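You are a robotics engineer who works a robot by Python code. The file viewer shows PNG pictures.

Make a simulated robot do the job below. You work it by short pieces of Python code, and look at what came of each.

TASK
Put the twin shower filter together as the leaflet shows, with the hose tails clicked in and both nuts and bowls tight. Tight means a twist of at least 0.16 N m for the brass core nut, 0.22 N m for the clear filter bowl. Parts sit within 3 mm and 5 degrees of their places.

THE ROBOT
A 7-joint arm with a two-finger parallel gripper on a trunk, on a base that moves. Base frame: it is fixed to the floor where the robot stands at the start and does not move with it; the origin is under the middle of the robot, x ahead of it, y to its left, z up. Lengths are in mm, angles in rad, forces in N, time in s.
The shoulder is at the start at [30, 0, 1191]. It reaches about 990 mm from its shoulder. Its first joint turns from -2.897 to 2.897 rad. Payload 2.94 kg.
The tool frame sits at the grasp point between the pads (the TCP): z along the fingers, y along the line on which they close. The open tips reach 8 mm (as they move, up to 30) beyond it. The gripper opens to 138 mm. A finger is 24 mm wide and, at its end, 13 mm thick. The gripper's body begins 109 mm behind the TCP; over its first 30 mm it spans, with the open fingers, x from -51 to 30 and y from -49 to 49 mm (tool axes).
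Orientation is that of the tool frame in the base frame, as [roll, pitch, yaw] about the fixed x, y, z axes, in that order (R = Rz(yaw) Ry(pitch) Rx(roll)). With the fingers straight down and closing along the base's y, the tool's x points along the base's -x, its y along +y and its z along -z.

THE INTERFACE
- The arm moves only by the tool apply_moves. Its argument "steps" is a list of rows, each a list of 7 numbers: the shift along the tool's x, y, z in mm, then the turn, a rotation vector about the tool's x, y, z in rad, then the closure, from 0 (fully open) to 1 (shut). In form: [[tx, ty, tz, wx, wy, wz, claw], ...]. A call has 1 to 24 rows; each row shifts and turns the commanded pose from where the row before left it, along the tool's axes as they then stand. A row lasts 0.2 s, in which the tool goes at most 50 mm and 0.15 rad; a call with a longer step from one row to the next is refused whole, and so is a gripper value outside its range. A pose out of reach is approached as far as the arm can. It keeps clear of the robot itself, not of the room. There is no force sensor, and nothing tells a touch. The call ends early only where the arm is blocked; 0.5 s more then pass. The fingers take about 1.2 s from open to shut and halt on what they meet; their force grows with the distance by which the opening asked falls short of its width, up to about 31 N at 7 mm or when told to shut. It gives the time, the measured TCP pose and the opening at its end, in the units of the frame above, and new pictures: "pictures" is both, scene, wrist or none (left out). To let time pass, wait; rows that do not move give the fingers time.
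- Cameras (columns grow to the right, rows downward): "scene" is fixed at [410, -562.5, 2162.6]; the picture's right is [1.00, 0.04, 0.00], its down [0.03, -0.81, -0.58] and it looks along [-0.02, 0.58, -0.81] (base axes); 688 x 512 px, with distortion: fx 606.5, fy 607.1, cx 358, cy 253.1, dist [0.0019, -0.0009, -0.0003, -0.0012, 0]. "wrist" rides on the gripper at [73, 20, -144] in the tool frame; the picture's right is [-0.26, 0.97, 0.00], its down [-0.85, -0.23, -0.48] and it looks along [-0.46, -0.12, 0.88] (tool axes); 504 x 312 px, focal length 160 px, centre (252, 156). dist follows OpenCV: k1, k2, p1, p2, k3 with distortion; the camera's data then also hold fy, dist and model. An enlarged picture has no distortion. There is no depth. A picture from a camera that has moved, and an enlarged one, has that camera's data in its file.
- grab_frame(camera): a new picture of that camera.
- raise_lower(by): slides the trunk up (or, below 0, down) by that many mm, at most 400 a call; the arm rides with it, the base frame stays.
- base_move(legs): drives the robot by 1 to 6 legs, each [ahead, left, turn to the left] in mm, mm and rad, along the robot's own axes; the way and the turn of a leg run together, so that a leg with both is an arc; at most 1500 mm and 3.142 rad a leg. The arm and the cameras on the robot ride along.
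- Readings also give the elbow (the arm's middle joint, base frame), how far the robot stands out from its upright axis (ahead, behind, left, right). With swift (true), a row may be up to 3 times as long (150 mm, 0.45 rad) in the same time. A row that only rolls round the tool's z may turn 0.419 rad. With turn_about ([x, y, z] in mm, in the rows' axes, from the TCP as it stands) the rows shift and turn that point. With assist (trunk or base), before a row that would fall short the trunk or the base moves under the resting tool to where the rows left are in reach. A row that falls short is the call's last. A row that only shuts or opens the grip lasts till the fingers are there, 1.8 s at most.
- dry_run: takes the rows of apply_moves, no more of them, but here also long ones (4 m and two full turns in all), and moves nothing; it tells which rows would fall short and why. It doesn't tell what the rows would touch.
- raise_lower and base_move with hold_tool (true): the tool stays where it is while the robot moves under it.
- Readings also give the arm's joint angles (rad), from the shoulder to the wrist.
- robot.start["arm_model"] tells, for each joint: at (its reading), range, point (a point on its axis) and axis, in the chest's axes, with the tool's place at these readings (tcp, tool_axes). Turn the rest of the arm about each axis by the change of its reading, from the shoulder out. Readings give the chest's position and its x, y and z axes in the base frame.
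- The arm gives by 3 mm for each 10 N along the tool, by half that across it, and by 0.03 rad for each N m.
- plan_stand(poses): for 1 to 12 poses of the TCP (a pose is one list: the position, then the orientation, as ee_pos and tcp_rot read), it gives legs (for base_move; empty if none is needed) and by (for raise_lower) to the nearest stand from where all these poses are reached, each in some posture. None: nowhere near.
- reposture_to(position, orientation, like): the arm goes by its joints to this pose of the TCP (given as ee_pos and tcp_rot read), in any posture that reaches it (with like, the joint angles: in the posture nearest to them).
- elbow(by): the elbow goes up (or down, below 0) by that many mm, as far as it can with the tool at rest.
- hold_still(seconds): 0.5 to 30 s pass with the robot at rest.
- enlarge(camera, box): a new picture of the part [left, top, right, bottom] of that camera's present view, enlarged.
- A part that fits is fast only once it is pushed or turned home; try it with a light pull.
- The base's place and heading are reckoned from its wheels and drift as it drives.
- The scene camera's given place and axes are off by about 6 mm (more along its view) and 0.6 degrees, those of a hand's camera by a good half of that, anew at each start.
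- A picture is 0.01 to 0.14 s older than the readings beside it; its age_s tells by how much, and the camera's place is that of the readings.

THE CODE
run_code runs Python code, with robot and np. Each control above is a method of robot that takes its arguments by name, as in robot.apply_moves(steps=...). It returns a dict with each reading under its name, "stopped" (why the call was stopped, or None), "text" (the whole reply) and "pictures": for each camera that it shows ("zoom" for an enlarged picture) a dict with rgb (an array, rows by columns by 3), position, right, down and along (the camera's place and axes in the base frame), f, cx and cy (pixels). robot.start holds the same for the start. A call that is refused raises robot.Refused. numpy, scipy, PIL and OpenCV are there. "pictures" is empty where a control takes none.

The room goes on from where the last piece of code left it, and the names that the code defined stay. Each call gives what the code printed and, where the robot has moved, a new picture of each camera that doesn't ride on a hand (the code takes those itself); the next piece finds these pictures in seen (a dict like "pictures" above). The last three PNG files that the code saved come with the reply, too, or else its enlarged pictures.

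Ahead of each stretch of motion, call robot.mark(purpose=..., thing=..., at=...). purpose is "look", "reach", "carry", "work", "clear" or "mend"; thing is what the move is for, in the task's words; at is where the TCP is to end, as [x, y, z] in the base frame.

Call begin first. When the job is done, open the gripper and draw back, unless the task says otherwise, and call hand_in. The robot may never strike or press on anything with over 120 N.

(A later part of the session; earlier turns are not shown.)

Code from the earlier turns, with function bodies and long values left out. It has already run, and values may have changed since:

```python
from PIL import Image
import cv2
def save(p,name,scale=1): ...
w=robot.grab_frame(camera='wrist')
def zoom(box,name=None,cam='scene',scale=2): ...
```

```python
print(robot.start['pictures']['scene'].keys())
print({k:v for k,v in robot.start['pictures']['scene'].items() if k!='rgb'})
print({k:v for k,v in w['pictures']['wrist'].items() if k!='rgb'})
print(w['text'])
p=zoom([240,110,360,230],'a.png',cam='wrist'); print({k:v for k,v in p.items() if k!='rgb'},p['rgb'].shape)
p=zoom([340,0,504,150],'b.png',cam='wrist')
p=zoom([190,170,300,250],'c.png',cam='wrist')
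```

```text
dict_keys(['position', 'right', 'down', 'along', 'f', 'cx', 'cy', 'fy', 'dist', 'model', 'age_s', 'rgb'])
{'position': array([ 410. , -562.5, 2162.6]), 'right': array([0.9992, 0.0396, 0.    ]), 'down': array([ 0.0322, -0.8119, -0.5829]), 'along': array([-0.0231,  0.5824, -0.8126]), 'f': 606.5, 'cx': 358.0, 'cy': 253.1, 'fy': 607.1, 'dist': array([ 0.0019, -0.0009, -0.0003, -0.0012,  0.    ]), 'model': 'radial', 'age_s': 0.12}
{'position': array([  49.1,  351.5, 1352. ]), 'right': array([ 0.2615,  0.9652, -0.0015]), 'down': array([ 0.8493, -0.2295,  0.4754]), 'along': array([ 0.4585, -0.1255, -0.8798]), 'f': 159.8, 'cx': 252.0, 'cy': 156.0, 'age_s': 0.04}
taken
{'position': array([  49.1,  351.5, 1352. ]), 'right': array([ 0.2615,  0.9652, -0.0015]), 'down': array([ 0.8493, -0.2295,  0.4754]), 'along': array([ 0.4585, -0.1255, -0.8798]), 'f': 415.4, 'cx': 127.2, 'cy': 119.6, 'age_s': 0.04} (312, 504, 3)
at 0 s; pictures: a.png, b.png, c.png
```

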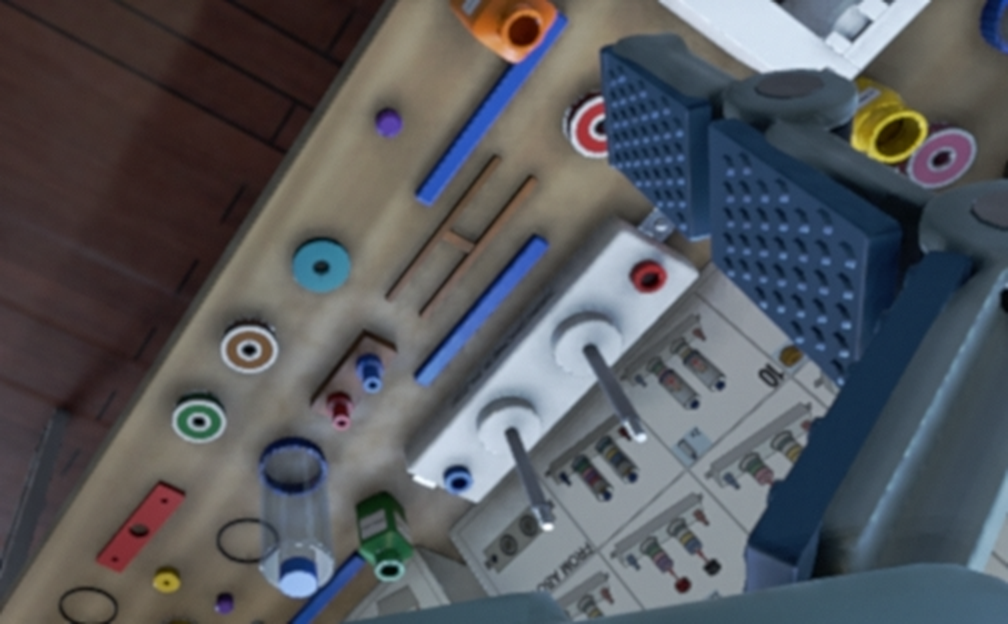

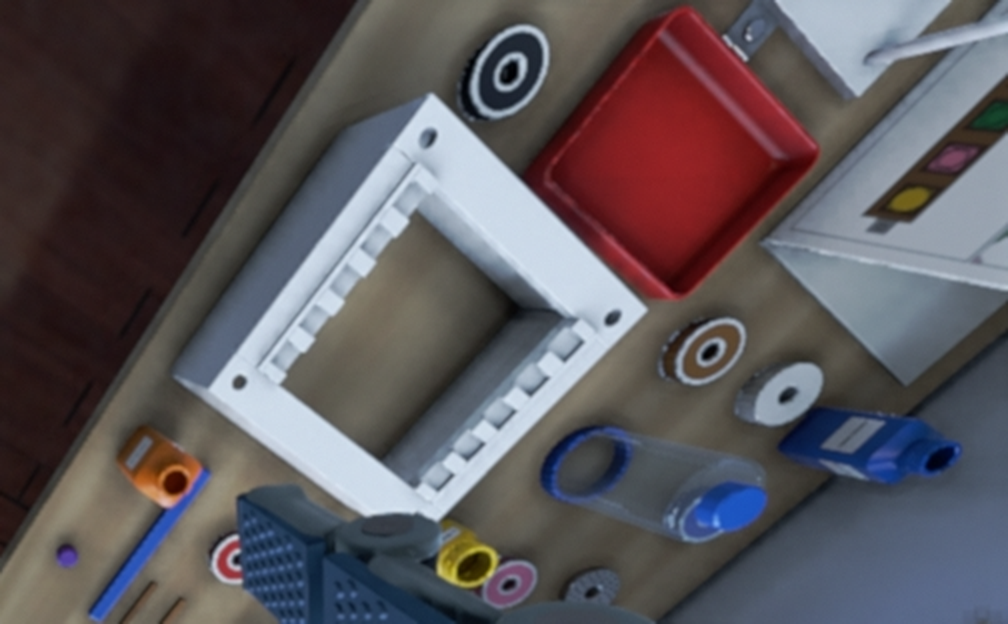

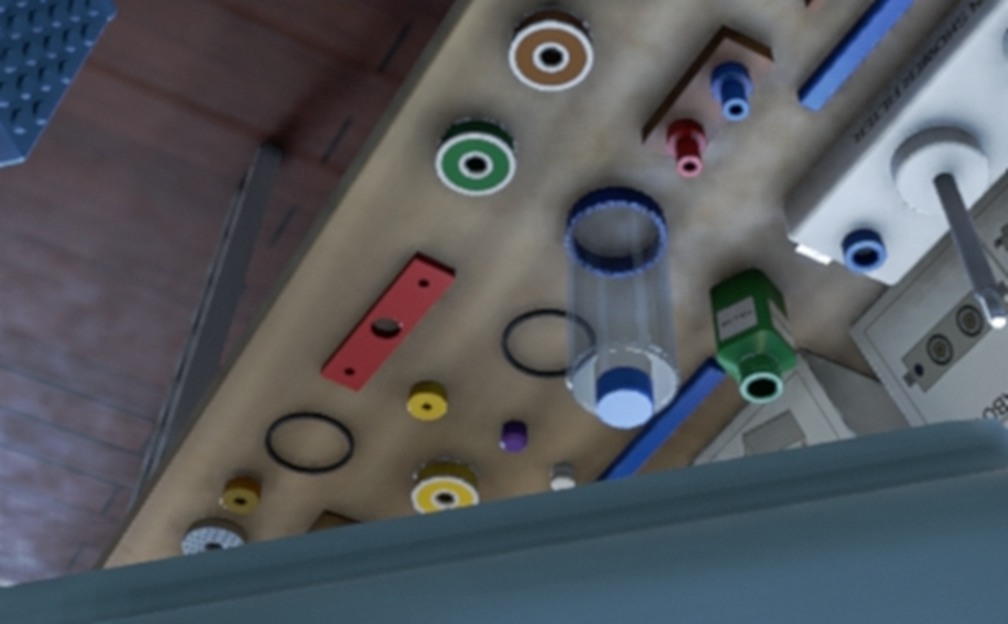

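```python
from scipy.spatial.transform import Rotation as Rot
from scipy.optimize import least_squares, minimize
from scipy import ndimage as ndi
np.set_printoptions(precision=2,suppress=True,linewidth=160)
def camR(p):
    M=np.array([p['right'],p['down'],p['along']],float).T
    u,s,vt=np.linalg.svd(M); return u@vt
def ray(p,u,v):
    d=camR(p)@np.array([(u-p['cx'])/p['f'],(v-p['cy'])/p.get('fy',p['f']),1.]); return np.array(p['position'],float),d/np.linalg.norm(d)
def proj(p,X):
    q=(np.asarray(X,float)-p['position'])@camR(p)
    return np.stack([p['cx']+p['f']*q[...,0]/q[...,2],p['cy']+p.get('fy',p['f'])*q[...,1]/q[...,2]],-1)
def onz(p,u,v,z):
    o,d=ray(p,u,v); return o+d*(z-o[2])/d[2]
def tri(rays):
    A=np.zeros((3,3));b=np.zeros(3)
    for o,d in rays:
        M=np.eye(3)-np.outer(d,d);A+=M;b+=M@o
    X=np.linalg.solve(A,b)
    return X,[float(np.linalg.norm(np.cross(X-o,d))) for o,d in rays]
S0=robot.start['pictures']['scene']; W0=w['pictures']['wrist']
Sa=zoom([335,245,475,350]);Sb=zoom([415,300,565,412]);Sc=zoom([260,80,400,185]);Sd=zoom([270,175,410,280]);Se=zoom([360,80,540,270]);Sf=zoom([150,70,290,175]);Sg=zoom([470,370,660,512])
Wa=zoom([240,110,360,230],cam='wrist');Wb=zoom([340,0,504,150],cam='wrist');Wc=zoom([190,170,300,250],cam='wrist')
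pairs={
'tealA':((Sa,212,314),(Wa,321,267)),
'brownA':((Sa,410,535),(Wc,551,56)),
'green':((Sa,637,741),(Wc,476,164)),
'btail':((Sa,560,208),(Wc,736,109)),
'rtail':((Sa,676,308),(Wc,689,167)),
'bsock':((Sa,1007,79),(Wc,864,254)),
'rsock':((Sd,1061,289),(Wa,649,277)),
'rodL':((Se,403,621),(Wa,639,436)),
'rodR':((Se,541,727),(Wa,546,524)),
'bowlA':((Sa,968,314),(Wc,625,405)),
'ring1':((Sb,446,245),(Wc,550,342)),
'ring2':((Sb,682,861),(Wc,310,442)),
'yellow':((Sb,889,575),(Wc,445,498)),
'nutA':((Sg,256,339),(Wc,240,501)),
'ynut':((Sb,565,523),(Wc,427,406)),
'pink':((Sc,1067,747),(Wb,511,584)),
'brownB':((Sc,593,469),(Wb,711,351)),
'bowlB':((Sc,781,351),(Wb,739,508)),
'facemist':((Sc,890,101),(Wb,941,459)),
'cream':((Sc,911,792),(Wb,475,566)),
'black':((Sf,955,908),(Wb,510,71)),
}
for k,(a,b) in pairs.items():
    X,e=tri([ray(a[0],a[1]/2,a[2]/2),ray(b[0],b[1]/2,b[2]/2)]); print(k,X,np.round(e,1))
```

```text
tealA [367.06 319.2  817.27] [3.9 3.9]
brownA [422.62 248.42 821.64] [3.8 3.8]
green [482.82 189.04 820.69] [3.8 3.8]
btail [460.73 336.2  848.16] [4.1 4.1]
rtail [491.84 304.98 848.22] [4.2 4.2]
bsock [583.26 385.65 843.32] [5.5 5.5]
rsock [421.37 547.08 843.91] [5.4 5.4]
rodL [469.69 497.68 942.6 ] [4.3 4.3]
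rodR [535.79 432.5  941.96] [5.1 5.1]
bowlA [559.41 250.14 932.2 ] [4.3 4.3]
ring1 [644.86 187.25 804.91] [4.4 4.4]
ring2 [694.76   9.34 803.8 ] [4.4 4.4]
yellow [753.59  85.28 818.16] [4.4 4.4]
nutA [723.31 -48.99 816.02] [4.1 4.1]
ynut [669.86  99.39 814.01] [4.2 4.2]
pink [390.48 755.33 822.42] [4.5 4.5]
brownB [232.03 876.3  821.23] [4.8 4.8]
bowlB [300.83 808.53 933.64] [5.3 5.3]
facemist [326.32 984.67 886.  ] [4.8 4.8]
cream [343.78 698.88 858.39] [4.6 4.6]
black [ 26.05 701.26 837.65] [3.2 3.2]
at 0 s; pictures: 025_zoom.png, 026_zoom.png, 027_zoom.png
```

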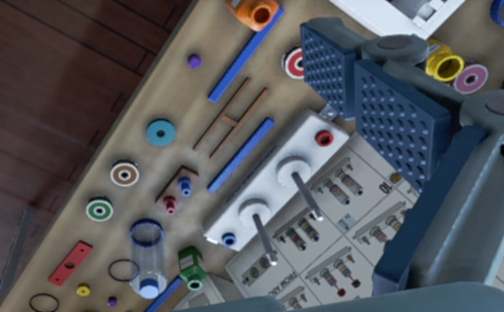

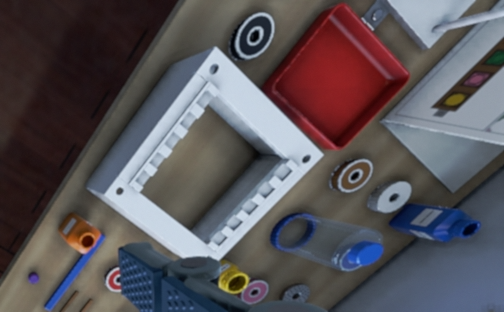

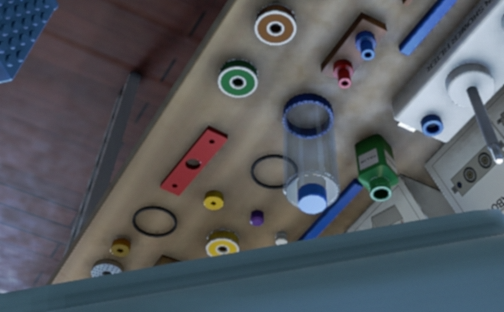

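```python
def zoomat(X,cam='scene',mag=6,base=None,name=None,scale=2):
    if cam=='scene': b=S0; Wd,H=688,512
    else:
        b=base if base is not None else robot.grab_frame(camera='wrist')['pictures']['wrist']; Wd,H=504,312
    u,v=proj(b,X); hw,hh=Wd/mag/2,H/mag/2
    u=np.clip(u,hw,Wd-hw); v=np.clip(v,hh,H-hh)
    return zoom([u-hw,v-hh,u+hw,v+hh],name,cam,scale)
Zb=zoom([355,190,469,275],'a.png'); print({k:v for k,v in Zb.items() if k!='rgb'})
Zr=zoom([60,230,330,512],'b.png')
Zw=zoom([272,150,356,222],'c.png',cam='wrist'); print({k:v for k,v in Zw.items() if k!='rgb'})
```

```text
{'position': array([ 410. , -562.5, 2162.6]), 'right': array([1.  , 0.04, 0.  ]), 'down': array([ 0.03, -0.81, -0.58]), 'along': array([-0.02,  0.58, -0.81]), 'f': 3637.1, 'cx': 19.9, 'cy': 378.1, 'age_s': 0.12}
{'position': array([  49.1,  351.5, 1352. ]), 'right': array([ 0.26,  0.97, -0.  ]), 'down': array([ 0.85, -0.23,  0.48]), 'along': array([ 0.46, -0.13, -0.88]), 'f': 692.3, 'cx': -16.7, 'cy': 26.0, 'age_s': 0.04}
at 0 s; pictures: a.png, b.png, c.png
```

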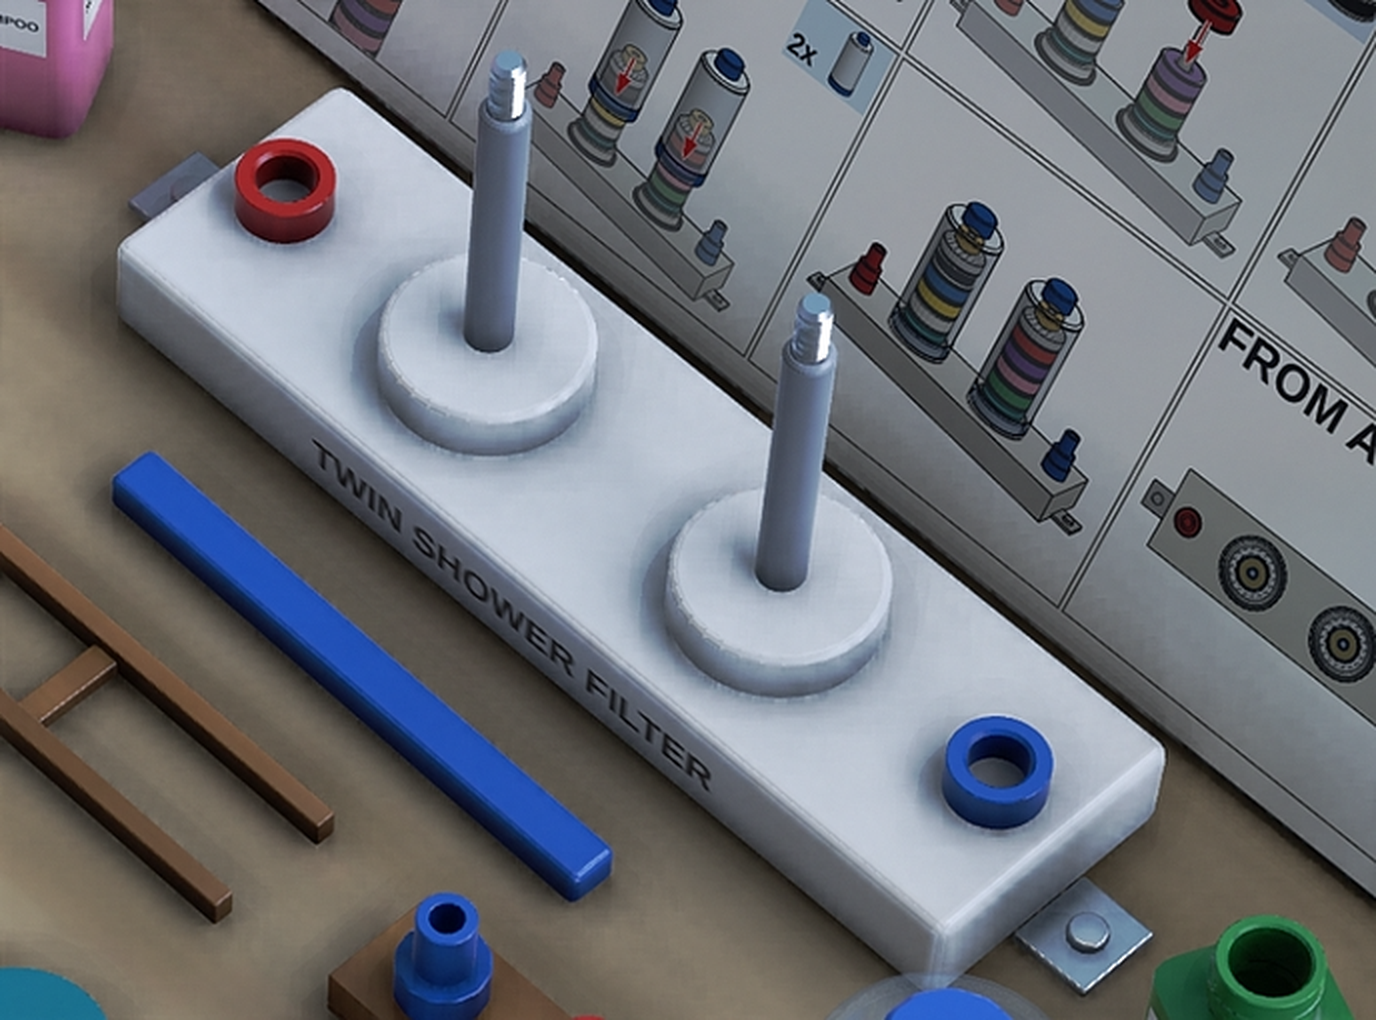

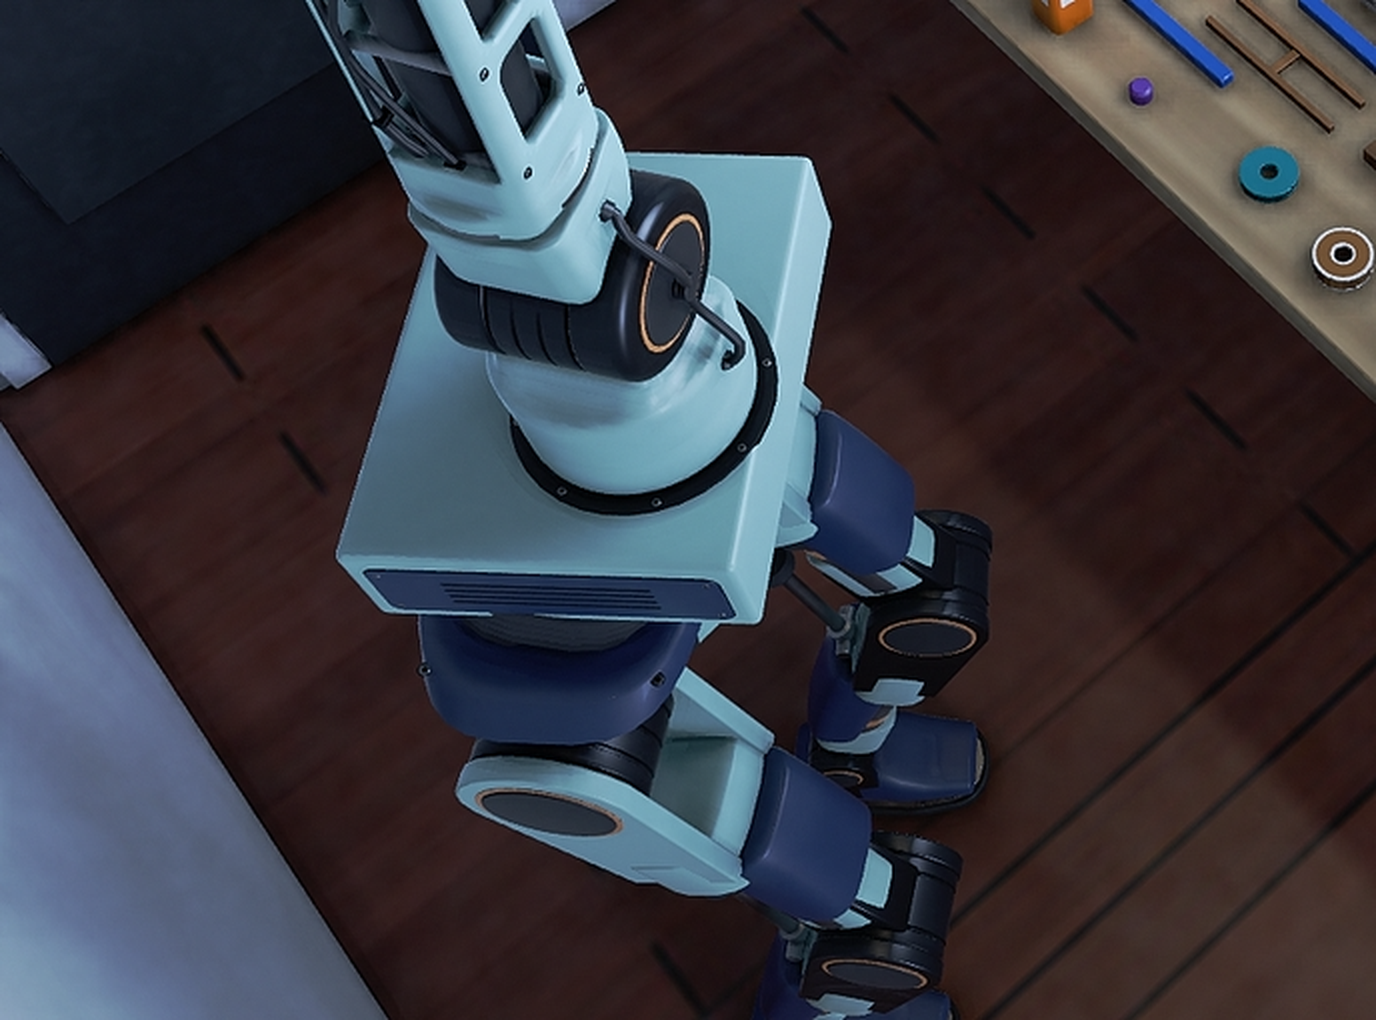

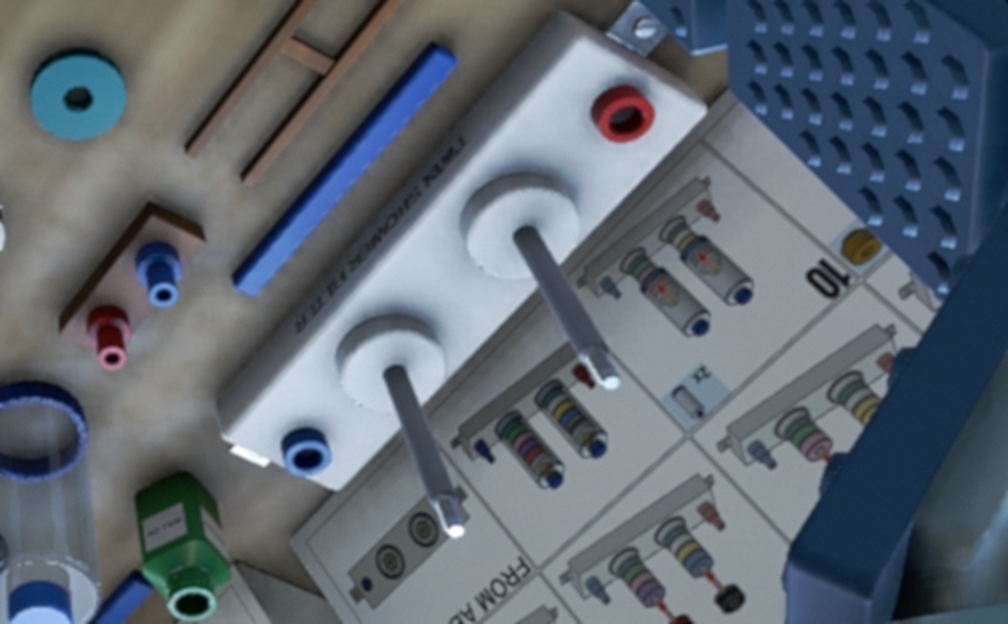

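```python
def circ_pts(C,r,ang,Rm=None):
    P=np.stack([np.cos(ang),np.sin(ang),0*ang],-1)*r
    if Rm is not None: P=P@Rm.T
    return np.asarray(C,float)+P
def samp(img,uv):
    return np.stack([ndi.map_coordinates(img[...,c],[uv[...,1]-.5,uv[...,0]-.5],order=1,mode='nearest') for c in range(img.shape[2])],-1)
def fimg(p,sig=0.8):
    k='_f%.1f'%sig
    if k not in p: p[k]=ndi.gaussian_filter(np.asarray(p['rgb'],float),(sig,sig,0))
    return p[k]
def fitc(p,C,r,deltas=(2.5,1.2,0.7),fixr=False,arc=None,sign=0,wcol=None,N=120,Rm=None,fs=0.15):
    """horizontal circle at fixed z. sign: +1 brighter outside, -1 darker outside, 0 any. arc: (a0,a1) deg list"""
    img=fimg(p); C=np.array(C,float)
    if arc is None: ang=np.linspace(0,2*np.pi,N,endpoint=False)
    else: ang=np.concatenate([np.radians(np.linspace(a,b,max(6,int(N*(b-a)/360)))) for a,b in arc])
    B=np.eye(3) if Rm is None else Rm
    for dl in deltas:
        ds=np.linspace(-dl,dl,41)
        P=C+(r+ds)[None,:,None]*(np.stack([np.cos(ang),np.sin(ang),0*ang],-1)@B.T)[:,None,:]
        uv=proj(p,P); pr=samp(img,uv)
        g=np.gradient(pr,ds,axis=1)
        if wcol is not None: s=g@np.asarray(wcol,float)
        elif sign: s=sign*g.sum(-1)
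        else: s=np.linalg.norm(g,axis=-1)
        s=ndi.gaussian_filter1d(s,1.2,axis=1)
        i=np.clip(s.argmax(1),1,39); k=np.arange(len(ang))
        a,b,c=s[k,i-1],s[k,i],s[k,i+1]
        off=np.clip(0.5*(a-c)/np.minimum(a-2*b+c,-1e-9),-1,1)
        d=ds[i]+off*(ds[1]-ds[0])
        H,Wd=img.shape[:2]
        ok=(i>1)&(i<39)&(b>0.25*np.percentile(b,70))&(uv[:,20,0]>2)&(uv[:,20,0]<Wd-2)&(uv[:,20,1]>2)&(uv[:,20,1]<H-2)
        if ok.sum()<6: break
        Q=(r+d[ok])[:,None]*np.stack([np.cos(ang[ok]),np.sin(ang[ok])],-1)
        f=lambda x:np.hypot(Q[:,0]-x[0],Q[:,1]-x[1])-(r if fixr else x[2])
        x=least_squares(f,[0,0,r],loss='soft_l1',f_scale=fs*2).x
        x=least_squares(f,x,loss='cauchy',f_scale=fs).x
        res=f(x); C=C+B@np.array([x[0],x[1],0]); r=r if fixr else x[2]
    else:
        return dict(C=C,r=r,q=float((np.abs(res)<2*fs).sum()/len(ang)),med=float(np.median(np.abs(res))),p=p,Rm=Rm)
    return dict(C=C,r=r,q=0.,med=9.,p=p,Rm=Rm)
def overlay(p,circs,scale=2,crop=None,pts=()):
    im=cv2.resize(np.ascontiguousarray(np.asarray(p['rgb']).astype('uint8')),None,fx=scale,fy=scale,interpolation=cv2.INTER_CUBIC)
    for c in circs:
        C,r,Rm=(c['C'],c['r'],c.get('Rm')) if isinstance(c,dict) else (c[0],c[1],None)
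        uv=proj(p,circ_pts(C,r,np.linspace(0,2*np.pi,48,endpoint=False),Rm))*scale-.5
        for u,v in uv: cv2.circle(im,(int(round(u*16)),int(round(v*16))),14,(0,255,0),-1,cv2.LINE_AA,4)
    for X in pts:
        u,v=proj(p,X)*scale-.5; cv2.drawMarker(im,(int(round(u)),int(round(v))),(255,0,255),cv2.MARKER_CROSS,9,1)
    if crop is not None:
        X,half=crop; u,v=proj(p,X)*scale
        im=cv2.getRectSubPix(im,(2*half,2*half),(float(u),float(v)))
    return im
def sheet(ims,name,cols=4):
    h=max(i.shape[0] for i in ims);w_=max(i.shape[1] for i in ims);rows=(len(ims)+cols-1)//cols
    out=np.zeros((rows*h,min(cols,len(ims))*w_,3),'uint8')
    for k,i in enumerate(ims): out[k//cols*h:k//cols*h+i.shape[0],k%cols*w_:k%cols*w_+i.shape[1]]=i
    Image.fromarray(out).save(name)
# name: (scene pic,u,v,z,r, wristpic,u,v)
L0={
'tealA':(Sa,212,314,816,22,Wa,321,267),
'brownA':(Sa,410,535,821,7,Wc,551,56),
'green':(Sa,637,741,821,7,Wc,476,164),
'btail':(Sa,560,208,848,3.5,Wc,736,109),
'rtail':(Sa,676,308,848,3.5,Wc,689,167),
'bsock':(Sa,1007,79,843,7,Wc,864,254),
'rsock':(Sd,1061,289,843,7,Wa,649,277),
'rodL':(Zb,511,66,942,3.5,Zw,612,382),
'rodR':(Zb,816,306,942,3.5,Zw,456,530),
'bowlA':(Sa,968,314,933,14,Wc,625,405),
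'ring1':(Sb,446,245,806,25,Wc,550,342),
'ring2':(Sb,682,861,806,25,Wc,310,442),
'yellow':(Sb,889,575,821,7,Wc,445,498),
'nutA':(Sg,256,339,817,4.5,Wc,240,501),
'ynut':(Sb,565,523,815,3.5,Wc,427,406),
'pink':(Sc,1067,747,821,7,Wb,511,584),
'brownB':(Sc,593,469,821,7,Wb,711,351),
'bowlB':(Sc,781,351,933,14,Wb,739,508),
'black':(Sf,955,908,821,7,Wb,510,71),
}
SP={};WP={};ims=[];ims2=[]
for k,(ps,u,v,z,r,pw,u2,v2) in L0.items():
    X=onz(ps,u/2,v/2,z); SP[k]=(zoomat(X),X,r)
    X2=onz(pw,u2/2,v2/2,z); WP[k]=(zoomat(X2,'wrist',base=W0),X2,r)
    ims.append(overlay(SP[k][0],[(X,r)],2,(X,140)));ims2.append(overlay(WP[k][0],[(X2,r)],3,(X2,140)))
sheet(ims,'a.png',5);sheet(ims2,'b.png',5)
```

```text
at 0 s; pictures: a.png, b.png
```

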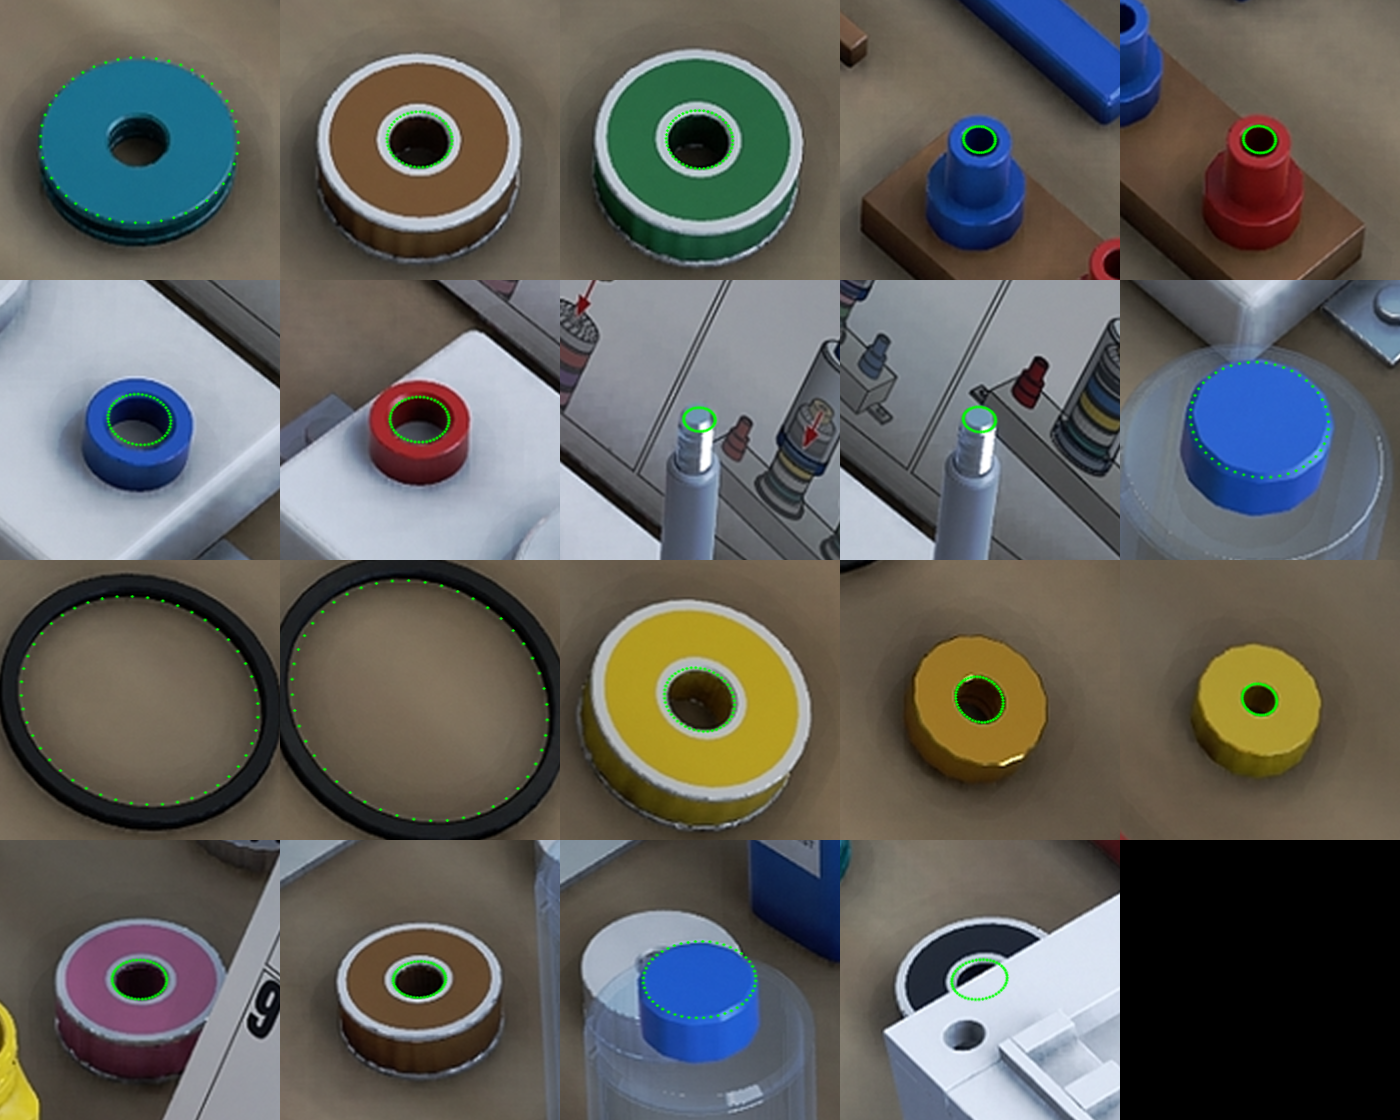

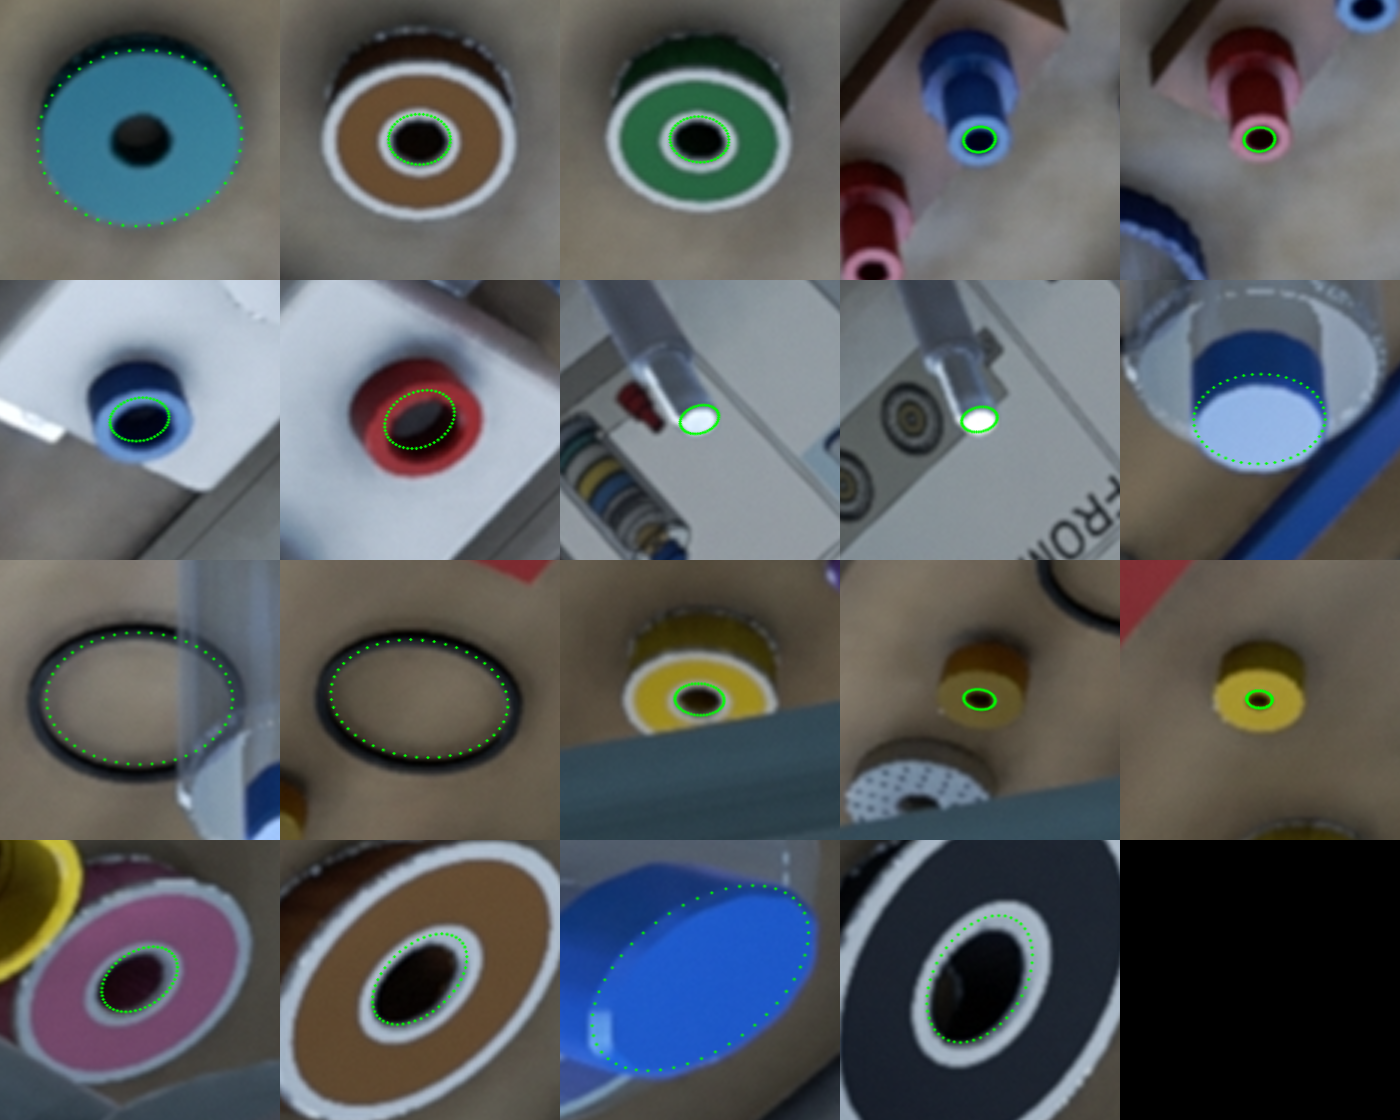

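```python
spec={ # r, kwargs
'tealA':(21.5,dict()),
'brownA':(18.8,dict(sign=1)),'green':(18.8,dict(sign=1)),'yellow':(18.8,dict(wcol=[0,0,1])),'pink':(18.8,dict(wcol=[0,1,0])),'brownB':(18.8,dict(sign=1)),'black':(18.8,dict(sign=1)),
'btail':(3.5,dict(sign=1,deltas=(1.5,1,.7))),'rtail':(3.5,dict(sign=1,deltas=(1.5,1,.7))),
'bsock':(6.8,dict(sign=1,deltas=(1.8,1,.7))),'rsock':(6.8,dict(wcol=[1,-.5,-.5],deltas=(1.8,1,.7))),
'ynut':(3.3,dict(sign=1,deltas=(1.5,1,.7))),'nutA':(4.3,dict(sign=1,deltas=(1.8,1,.7))),
'ring1':(25,dict(sign=-1)),'ring2':(25,dict(sign=-1)),
}
ims=[];ims2=[];FS={};FW={}
for k,(r,kw) in spec.items():
    FS[k]=fitc(SP[k][0],SP[k][1],r,**kw); FW[k]=fitc(WP[k][0],WP[k][1],r,**kw)
    print(k,FS[k]['C'],round(FS[k]['r'],2),round(FS[k]['q'],2),'|',FW[k]['C'],round(FW[k]['r'],2),round(FW[k]['q'],2))
    ims.append(overlay(SP[k][0],[FS[k]],2,(FS[k]['C'],140)));ims2.append(overlay(WP[k][0],[FW[k]],2,(FW[k]['C'],140)))
sheet(ims,'a.png',5);sheet(ims2,'b.png',5)
```

```text
tealA [369.53 322.95 816.  ] 21.79 0.92 | [364.44 317.11 816.  ] 21.56 0.85
brownA [425.22 251.89 821.  ] 19.41 1.0 | [420.21 246.02 821.  ] 18.88 0.95
green [485.38 191.99 821.  ] 19.41 0.99 | [479.41 186.89 821.  ] 18.78 0.95
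yellow [756.44  88.09 821.  ] 19.41 1.0 | [745.75  84.56 821.  ] 18.37 0.49
pink [391.96 762.96 821.  ] 19.52 0.97 | [389.03 749.88 821.  ] 19.11 0.85
brownB [232.05 883.65 821.  ] 19.48 0.95 | [231.18 870.24 821.  ] 19.16 0.97
black [ 23.95 720.33 821.  ] 19.56 0.47 | [ 23.71 710.13 821.  ] 19.12 1.0
btail [463.49 339.78 848.  ] 3.99 0.98 | [457.34 333.46 848.  ] 3.45 0.83
rtail [494.48 308.63 848.  ] 4.06 0.99 | [487.79 302.89 848.  ] 3.39 0.78
bsock [587.07 390.99 843.  ] 7.58 0.57 | [580.55 382.28 843.  ] 7.29 0.79
rsock [423.96 553.62 843.  ] 7.27 0.78 | [420.25 543.74 843.  ] 7.2 0.69
ynut [672.75 102.25 815.  ] 3.47 0.94 | [664.61  97.43 815.  ] 2.68 0.62
nutA [726.44 -46.31 817.  ] 4.75 0.83 | [717.35 -49.78 817.  ] 3.25 0.55
ring1 [647.75 190.27 806.  ] 25.32 0.86 | [640.38 183.99 806.  ] 24.68 0.47
ring2 [697.4   11.85 806.  ] 25.36 0.9 | [688.52   8.4  806.  ] 24.54 0.38
at 0 s; pictures: a.png, b.png
```

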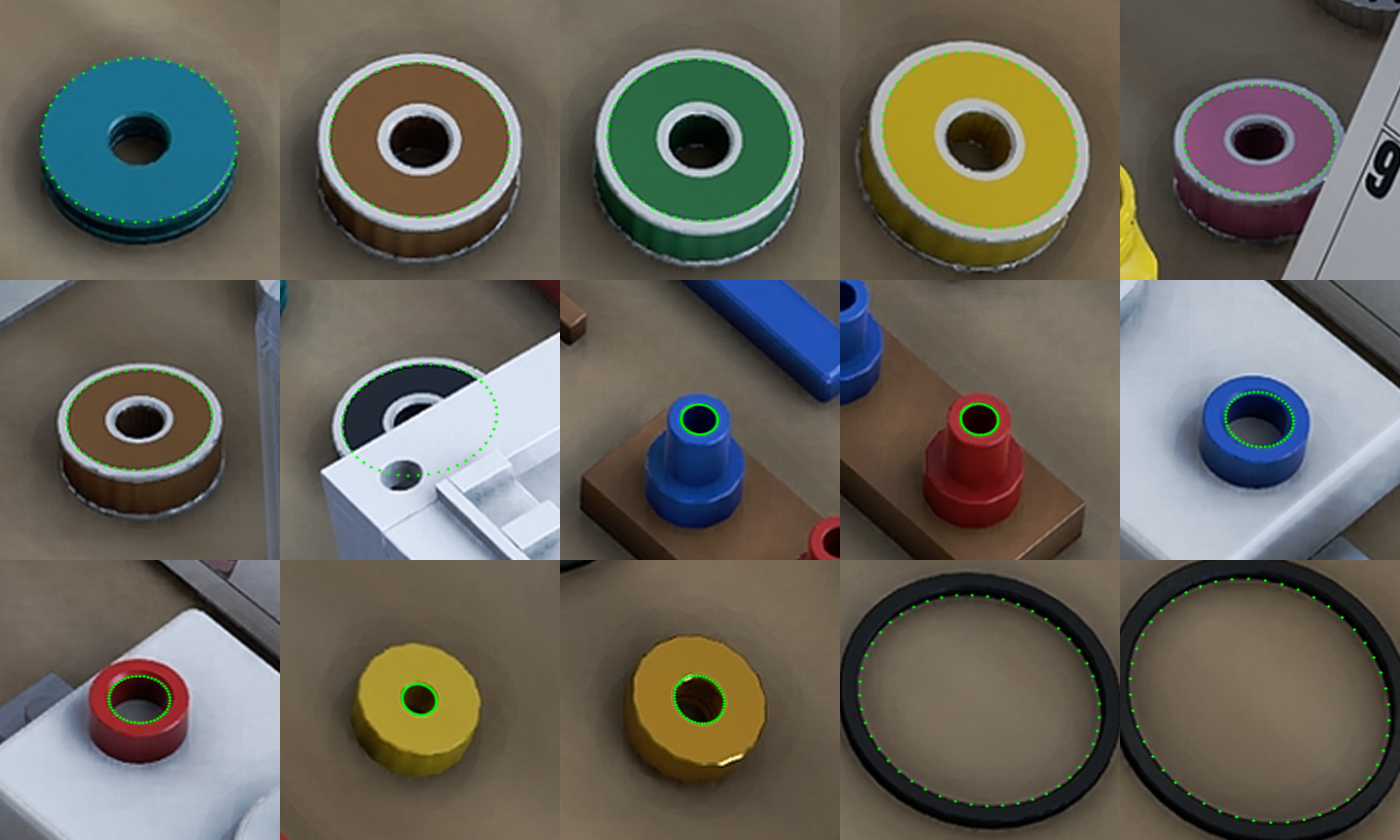

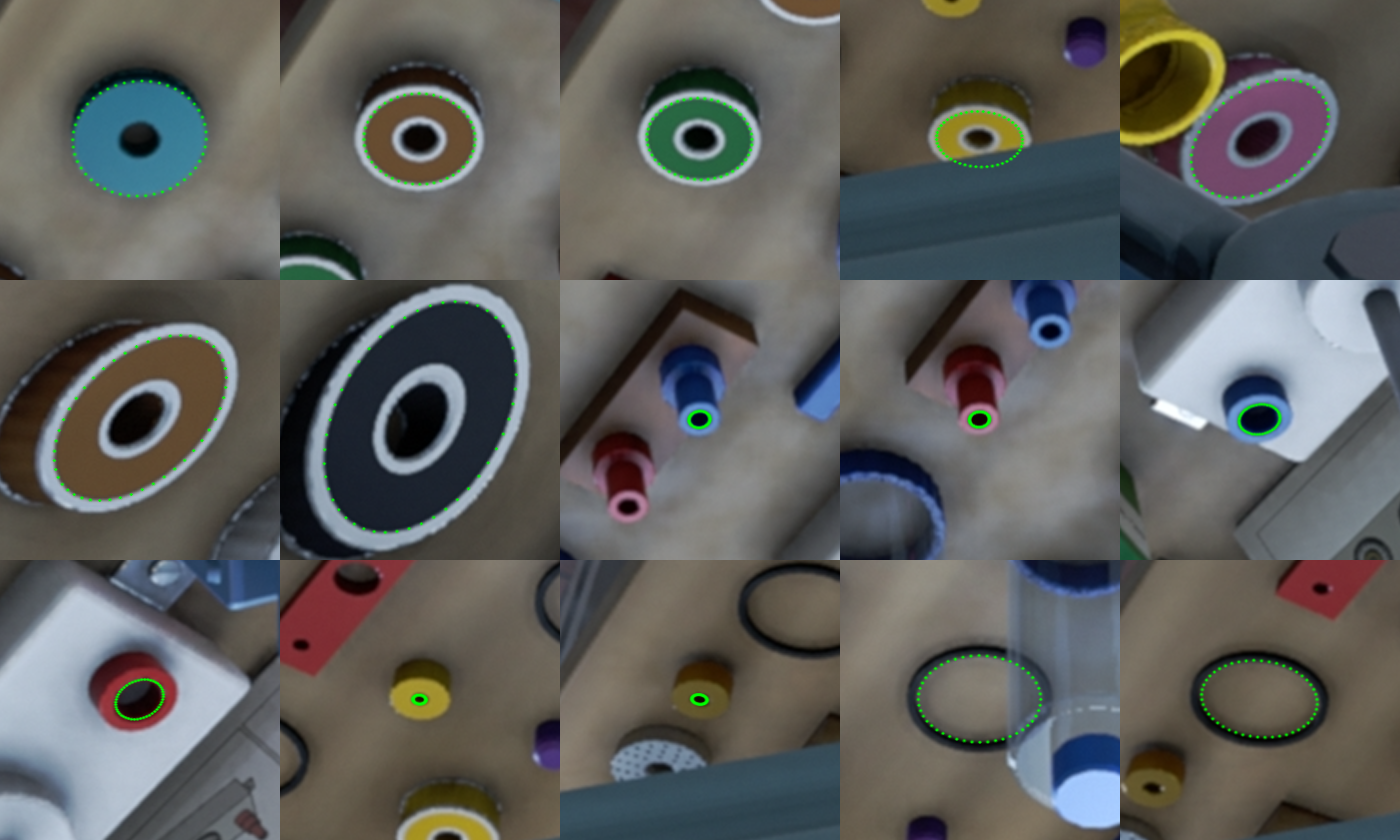

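```python
def rv(w): return Rot.from_rotvec(w).as_matrix()
def Rz(a): return rv([0,0,a])
CAL=dict(sp=np.zeros(3),sw=np.zeros(3),wp=np.zeros(3),ww=np.zeros(3))
STANDS={0:np.zeros(3)}; STAND_REF={0:np.zeros(3)}; CUR=dict(stand=0,shot=0)
SHOTS={'scene':dict(pos=np.array(S0['position'],float),R=camR(S0))}
def new_shot(p):
    CUR['shot']+=1; i=CUR['shot']; SHOTS[i]=dict(pos=np.array(p['position'],float),R=camR(p),stand=CUR['stand'],d=np.zeros(6)); return i
def o2w(st,X,stv=None):
    s=STANDS[st] if stv is None else stv; c=STAND_REF[st]
    return (np.asarray(X,float)-c)@Rz(s[2]).T+c+np.array([s[0],s[1],0])
def w2o(X,st=None):
    st=CUR['stand'] if st is None else st
    s=STANDS[st]; c=STAND_REF[st]
    return (np.asarray(X,float)-c-np.array([s[0],s[1],0]))@Rz(s[2])+c
def shot_pose(i,cal=None,stv=None,d=None):
    cal=cal or CAL; s=SHOTS[i]
    if i=='scene': return s['pos']+s['R']@cal['sp'], s['R']@rv(cal['sw'])
    d=s['d'] if d is None else d; stv=STANDS[s['stand']] if stv is None else stv
    pos=s['pos']+s['R']@cal['wp']+d[:3]; R=rv(d[3:])@s['R']@rv(cal['ww'])
    return o2w(s['stand'],pos,stv), Rz(stv[2])@R
def cor(p,i='scene'):
    pos,R=shot_pose(i); q=dict(p); q.update(position=pos,right=R[:,0],down=R[:,1],along=R[:,2],shot=i); return q
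OBS=[]; LM={}; ZG={}
def add_obs(name,f,sig=0.1,shot=None):
    p=f['p']; i=shot if shot is not None else p['shot']
    d=(f['C']-p['position'])@camR(p); n=np.linalg.norm(d)
    OBS[:]=[o for o in OBS if not(o['n']==name and o['shot']==i)]
    OBS.append(dict(n=name,shot=i,d=d/n,sig=sig/n,ar=f['r']/n))
    if name not in LM: LM[name]=f['C'].copy()
SIGP=[0.5,0.001]
def bundle(verbose=True,extra=None):
    names=sorted({o['n'] for o in OBS}); shots=sorted({o['shot'] for o in OBS if o['shot']!='scene'}); sts=[s for s in STANDS if s!=0]
    groups=sorted(set(ZG[n] for n in names if n in ZG))
    x0=np.concatenate([CAL['sp'],CAL['sw'],CAL['wp'],CAL['ww']]+[STANDS[s] for s in sts]+[SHOTS[i]['d'] for i in shots]+[LM[n] for n in names])
    sc=np.concatenate([[1]*3,[.001]*3,[1]*3,[.001]*3]+[[1,1,.001]]*len(sts)+[[1,1,1,.001,.001,.001]]*len(shots)+[[1,1,1]]*len(names))
    ni={n:k for k,n in enumerate(names)}; allshots=['scene']+shots; si={s:k for k,s in enumerate(allshots)}
    on=np.array([ni[o['n']] for o in OBS]); os_=np.array([si[o['shot']] for o in OBS]); od=np.array([o['d'] for o in OBS]); osg=np.array([o['sig'] for o in OBS])
    e1=np.cross(od,[0,1,0.]); e1/=np.linalg.norm(e1,axis=1)[:,None]; e2=np.cross(od,e1)
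    L0_=np.array([LM[n] for n in names])
    def unpack(x):
        cal=dict(sp=x[0:3],sw=x[3:6],wp=x[6:9],ww=x[9:12]); k=12
        st={0:np.zeros(3)}
        for s in sts: st[s]=x[k:k+3];k+=3
        sd={}
        for i in shots: sd[i]=x[k:k+6];k+=6
        return cal,st,sd,x[k:].reshape(-1,3)
    def f(x,raw=False):
        cal,st,sd,X=unpack(x)
        P=[shot_pose('scene',cal)]+[shot_pose(i,cal,st[SHOTS[i]['stand']],sd[i]) for i in shots]
        pos=np.array([p[0] for p in P])[os_]; R=np.array([p[1] for p in P])[os_]
        q=np.einsum('ni,nij->nj',X[on]-pos,R); n=np.linalg.norm(q,axis=1); q=q/n[:,None]
        a=np.stack([(q*e1).sum(1),(q*e2).sum(1)],1)
        if raw: return a*n[:,None], n
        a=a/osg[:,None]; m=np.linalg.norm(a,axis=1,keepdims=True)+1e-9
        a=a*np.sqrt(9*np.log1p(m**2/9))/m
        r=[a.ravel(),cal['sp']/np.array([4,4,8]),cal['sw']/.007,cal['wp']/2.5,cal['ww']/.004]
        for s in sts: r.append(st[s]/np.array([20,20,.03]))
        for i in shots: r.append(sd[i]/np.repeat(SIGP,3))
        for g in groups:
            z=np.array([X[ni[n],2] for n in names if ZG.get(n)==g]); r.append((z-z.mean())/.1)
        r.append(((X-L0_)/100).ravel())
        if extra: r.append(extra({n:X[ni[n]] for n in names}))
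        return np.concatenate(r)
    sol=least_squares(f,x0,x_scale=sc,method='trf',max_nfev=40)
    cal,st,sd,X=unpack(sol.x)
    CAL.update({k:v.copy() for k,v in cal.items()})
    for s in sts: STANDS[s]=st[s].copy()
    for i in shots: SHOTS[i]['d']=sd[i].copy()
    for n in names: LM[n]=X[ni[n]].copy()
    a,n=f(sol.x,True)
    for o,e,nn in zip(OBS,a,n): o['e']=float(np.linalg.norm(e)); o['r']=o['ar']*nn
    try: cov=np.linalg.inv(sol.jac.T@sol.jac); sg=np.sqrt(np.diag(cov))
    except Exception: sg=0*x0
    if verbose:
        print('cost',round(sol.cost,1),'nobs',len(OBS),'scene',CAL['sp'],CAL['sw']*1e3,'wrist',CAL['wp'],CAL['ww']*1e3,'+-',sg[6:9],sg[9:12]*1e3)
        for s in sts: print(' stand',s,STANDS[s][:2],round(STANDS[s][2]*1e3,2))
        print(' worst',[(o['n'],o['shot'],round(o['e'],2)) for o in sorted(OBS,key=lambda o:-o['e'])[:6]])
    return {n:s for n,s in zip(names,sg[-3*len(names):].reshape(-1,3))}
sh0=new_shot(W0)
for k in spec:
    add_obs(k,FS[k],0.1 if FS[k]['q']>.8 else .25,'scene'); add_obs(k,FW[k],0.2 if FW[k]['q']>.8 else .4,sh0)
for k in ['rodL','rodR']:
    add_obs(k,dict(C=SP[k][1],r=3.5,p=SP[k][0]),.3,'scene'); add_obs(k,dict(C=WP[k][1],r=3.5,p=WP[k][0]),.4,sh0)
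for k in ['brownA','green','yellow','pink','brownB','black']: ZG[k]='disc'
ZG.update(btail='tail',rtail='tail',bsock='sock',rsock='sock',rodL='rod',rodR='rod',ring1='ring',ring2='ring')
sg=bundle()
def ST(X): X=np.asarray(X); return np.stack([(X[...,0]-X[...,1])/2**.5,(X[...,0]+X[...,1])/2**.5,X[...,2]],-1)
def XY(s,t,z): return np.array([(s+t)/2**.5,(t-s)/2**.5,z],float)
for n in LM: print(n,LM[n],ST(LM[n])[:2],sg[n],[round(o['r'],2) for o in OBS if o['n']==n])
```

```text
cost 4.0 nobs 34 scene [ 0.8  -2.39 -1.2 ] [-7.5  -0.51  2.97] wrist [-0.65 -0.39  0.47] [-4.36 -1.63 -0.31] +- [2.34 2.39 2.3 ] [1.77 2.15 2.66]
 worst [('rodL', 1, 0.39), ('nutA', 1, 0.28), ('rodL', 'scene', 0.27), ('rsock', 1, 0.24), ('rodR', 1, 0.2), ('yellow', 1, 0.19)]
tealA [369.63 314.46 811.17] [ 39.01 483.72] [2.9  2.56 4.16] [np.float64(21.8), np.float64(21.78)]
brownA [425.21 242.75 817.54] [129.02 472.32] [3.03 2.57 4.14] [np.float64(19.41), np.float64(19.04)]
green [485.24 182.93 817.53] [213.77 472.47] [3.24 2.66 4.14] [np.float64(19.41), np.float64(18.96)]
yellow [756.16  78.6  817.52] [479.11 590.26] [4.52 3.25 4.14] [np.float64(19.41), np.float64(18.6)]
pink [393.08 749.99 817.54] [-252.37  808.27] [3.5  4.08 4.14] [np.float64(19.46), np.float64(19.22)]
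brownB [234.   870.04 817.53] [-449.75  780.68] [3.35 4.62 4.14] [np.float64(19.41), np.float64(19.24)]
black [ 25.73 709.22 817.53] [-483.3   519.69] [3.02 3.82 4.14] [np.float64(19.51), np.float64(19.18)]
btail [463.71 331.   843.38] [ 93.84 561.94] [3.21 2.67 4.01] [np.float64(3.99), np.float64(3.49)]
rtail [494.65 299.92 843.37] [137.7  561.85] [3.32 2.67 4.01] [np.float64(4.06), np.float64(3.43)]
bsock [587.12 380.35 839.87] [146.21 684.1 ] [3.78 2.92 4.06] [np.float64(7.57), np.float64(7.36)]
rsock [424.59 542.53 839.86] [-83.4  683.86] [3.28 3.17 4.06] [np.float64(7.25), np.float64(7.24)]
ynut [672.31  92.49 812.4 ] [410.   540.79] [4.08 3.08 4.22] [np.float64(3.47), np.float64(2.7)]
nutA [725.72 -56.01 815.14] [552.77 473.55] [4.36 3.52 4.23] [np.float64(4.75), np.float64(3.28)]
ring1 [647.38 180.11 803.41] [330.41 585.12] [3.98 2.94 4.25] [np.float64(25.3), np.float64(24.9)]
ring2 [696.88   2.27 803.39] [491.16 494.37] [4.21 3.31 4.25] [np.float64(25.37), np.float64(24.79)]
rodL [472.79 494.57 938.8 ] [-15.4  684.02] [3.35 3.02 3.6 ] [np.float64(3.49), np.float64(3.53)]
rodR [538.6  428.47 938.83] [ 77.88 683.82] [3.55 2.91 3.6 ] [np.float64(3.49), np.float64(3.54)]
at 0 s; pictures: none, as the robot has not moved
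```

```python
def crop_big(p,X,half=60,scale=6,circs=(),pts=()):
    return overlay(p,circs,scale,(X,half*scale),pts)
def cyl(X,r,zs): return [(np.array([X[0],X[1],z]),r) for z in zs]
ims=[]
p=cor(SP['green'][0]);X=LM['green'];ims.append(crop_big(p,X-[0,0,8],70,4,cyl(X,22,[817.5,800.5])+cyl(X,7,[817.5])))
p=cor(SP['tealA'][0]);X=LM['tealA'];ims.append(crop_big(p,X-[0,0,4],70,4,cyl(X,22,[811.2,801])+cyl(X,7,[811.2])))
p=cor(SP['btail'][0]);X=LM['btail'];ims.append(crop_big(p,X-[0,0,18],70,4,cyl(X,7,[843.4])+cyl(X,11,[825.4,815.4])))
p=cor(SP['bsock'][0]);X=LM['bsock'];ims.append(crop_big(p,X-[0,0,5],70,4,cyl(X,12.3,[839.9,828])))
p=cor(SP['nutA'][0]);X=LM['nutA'];ims.append(crop_big(p,X-[0,0,5],70,4,cyl(X,13,[815,805])))
p=cor(SP['ring1'][0]);X=LM['ring1'];ims.append(crop_big(p,X,70,4))
sheet(ims,'a.png',3)
p=cor(Zb);X=LM['rodR']
im=overlay(p,cyl(X,25.5,[840,828])+cyl(X,5.7,[840,922])+cyl(X,4,[938.8,923])+cyl(LM['rodL'],25.5,[840,828]),2)
Image.fromarray(im).save('b.png')
p=cor(zoomat(np.array([560,250,870.])))
X=onz(cor(Sa),968/2,314/2,930);print(X,ST(X))
Image.fromarray(overlay(p,cyl(X,15,[930,916])+cyl(X,30,[916,801,812]),2)).save('c.png')
```

```text
[562.02 244.79 930.  ] [224.32 570.5  930.  ]
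at 0 s; pictures: a.png, b.png, c.png
```

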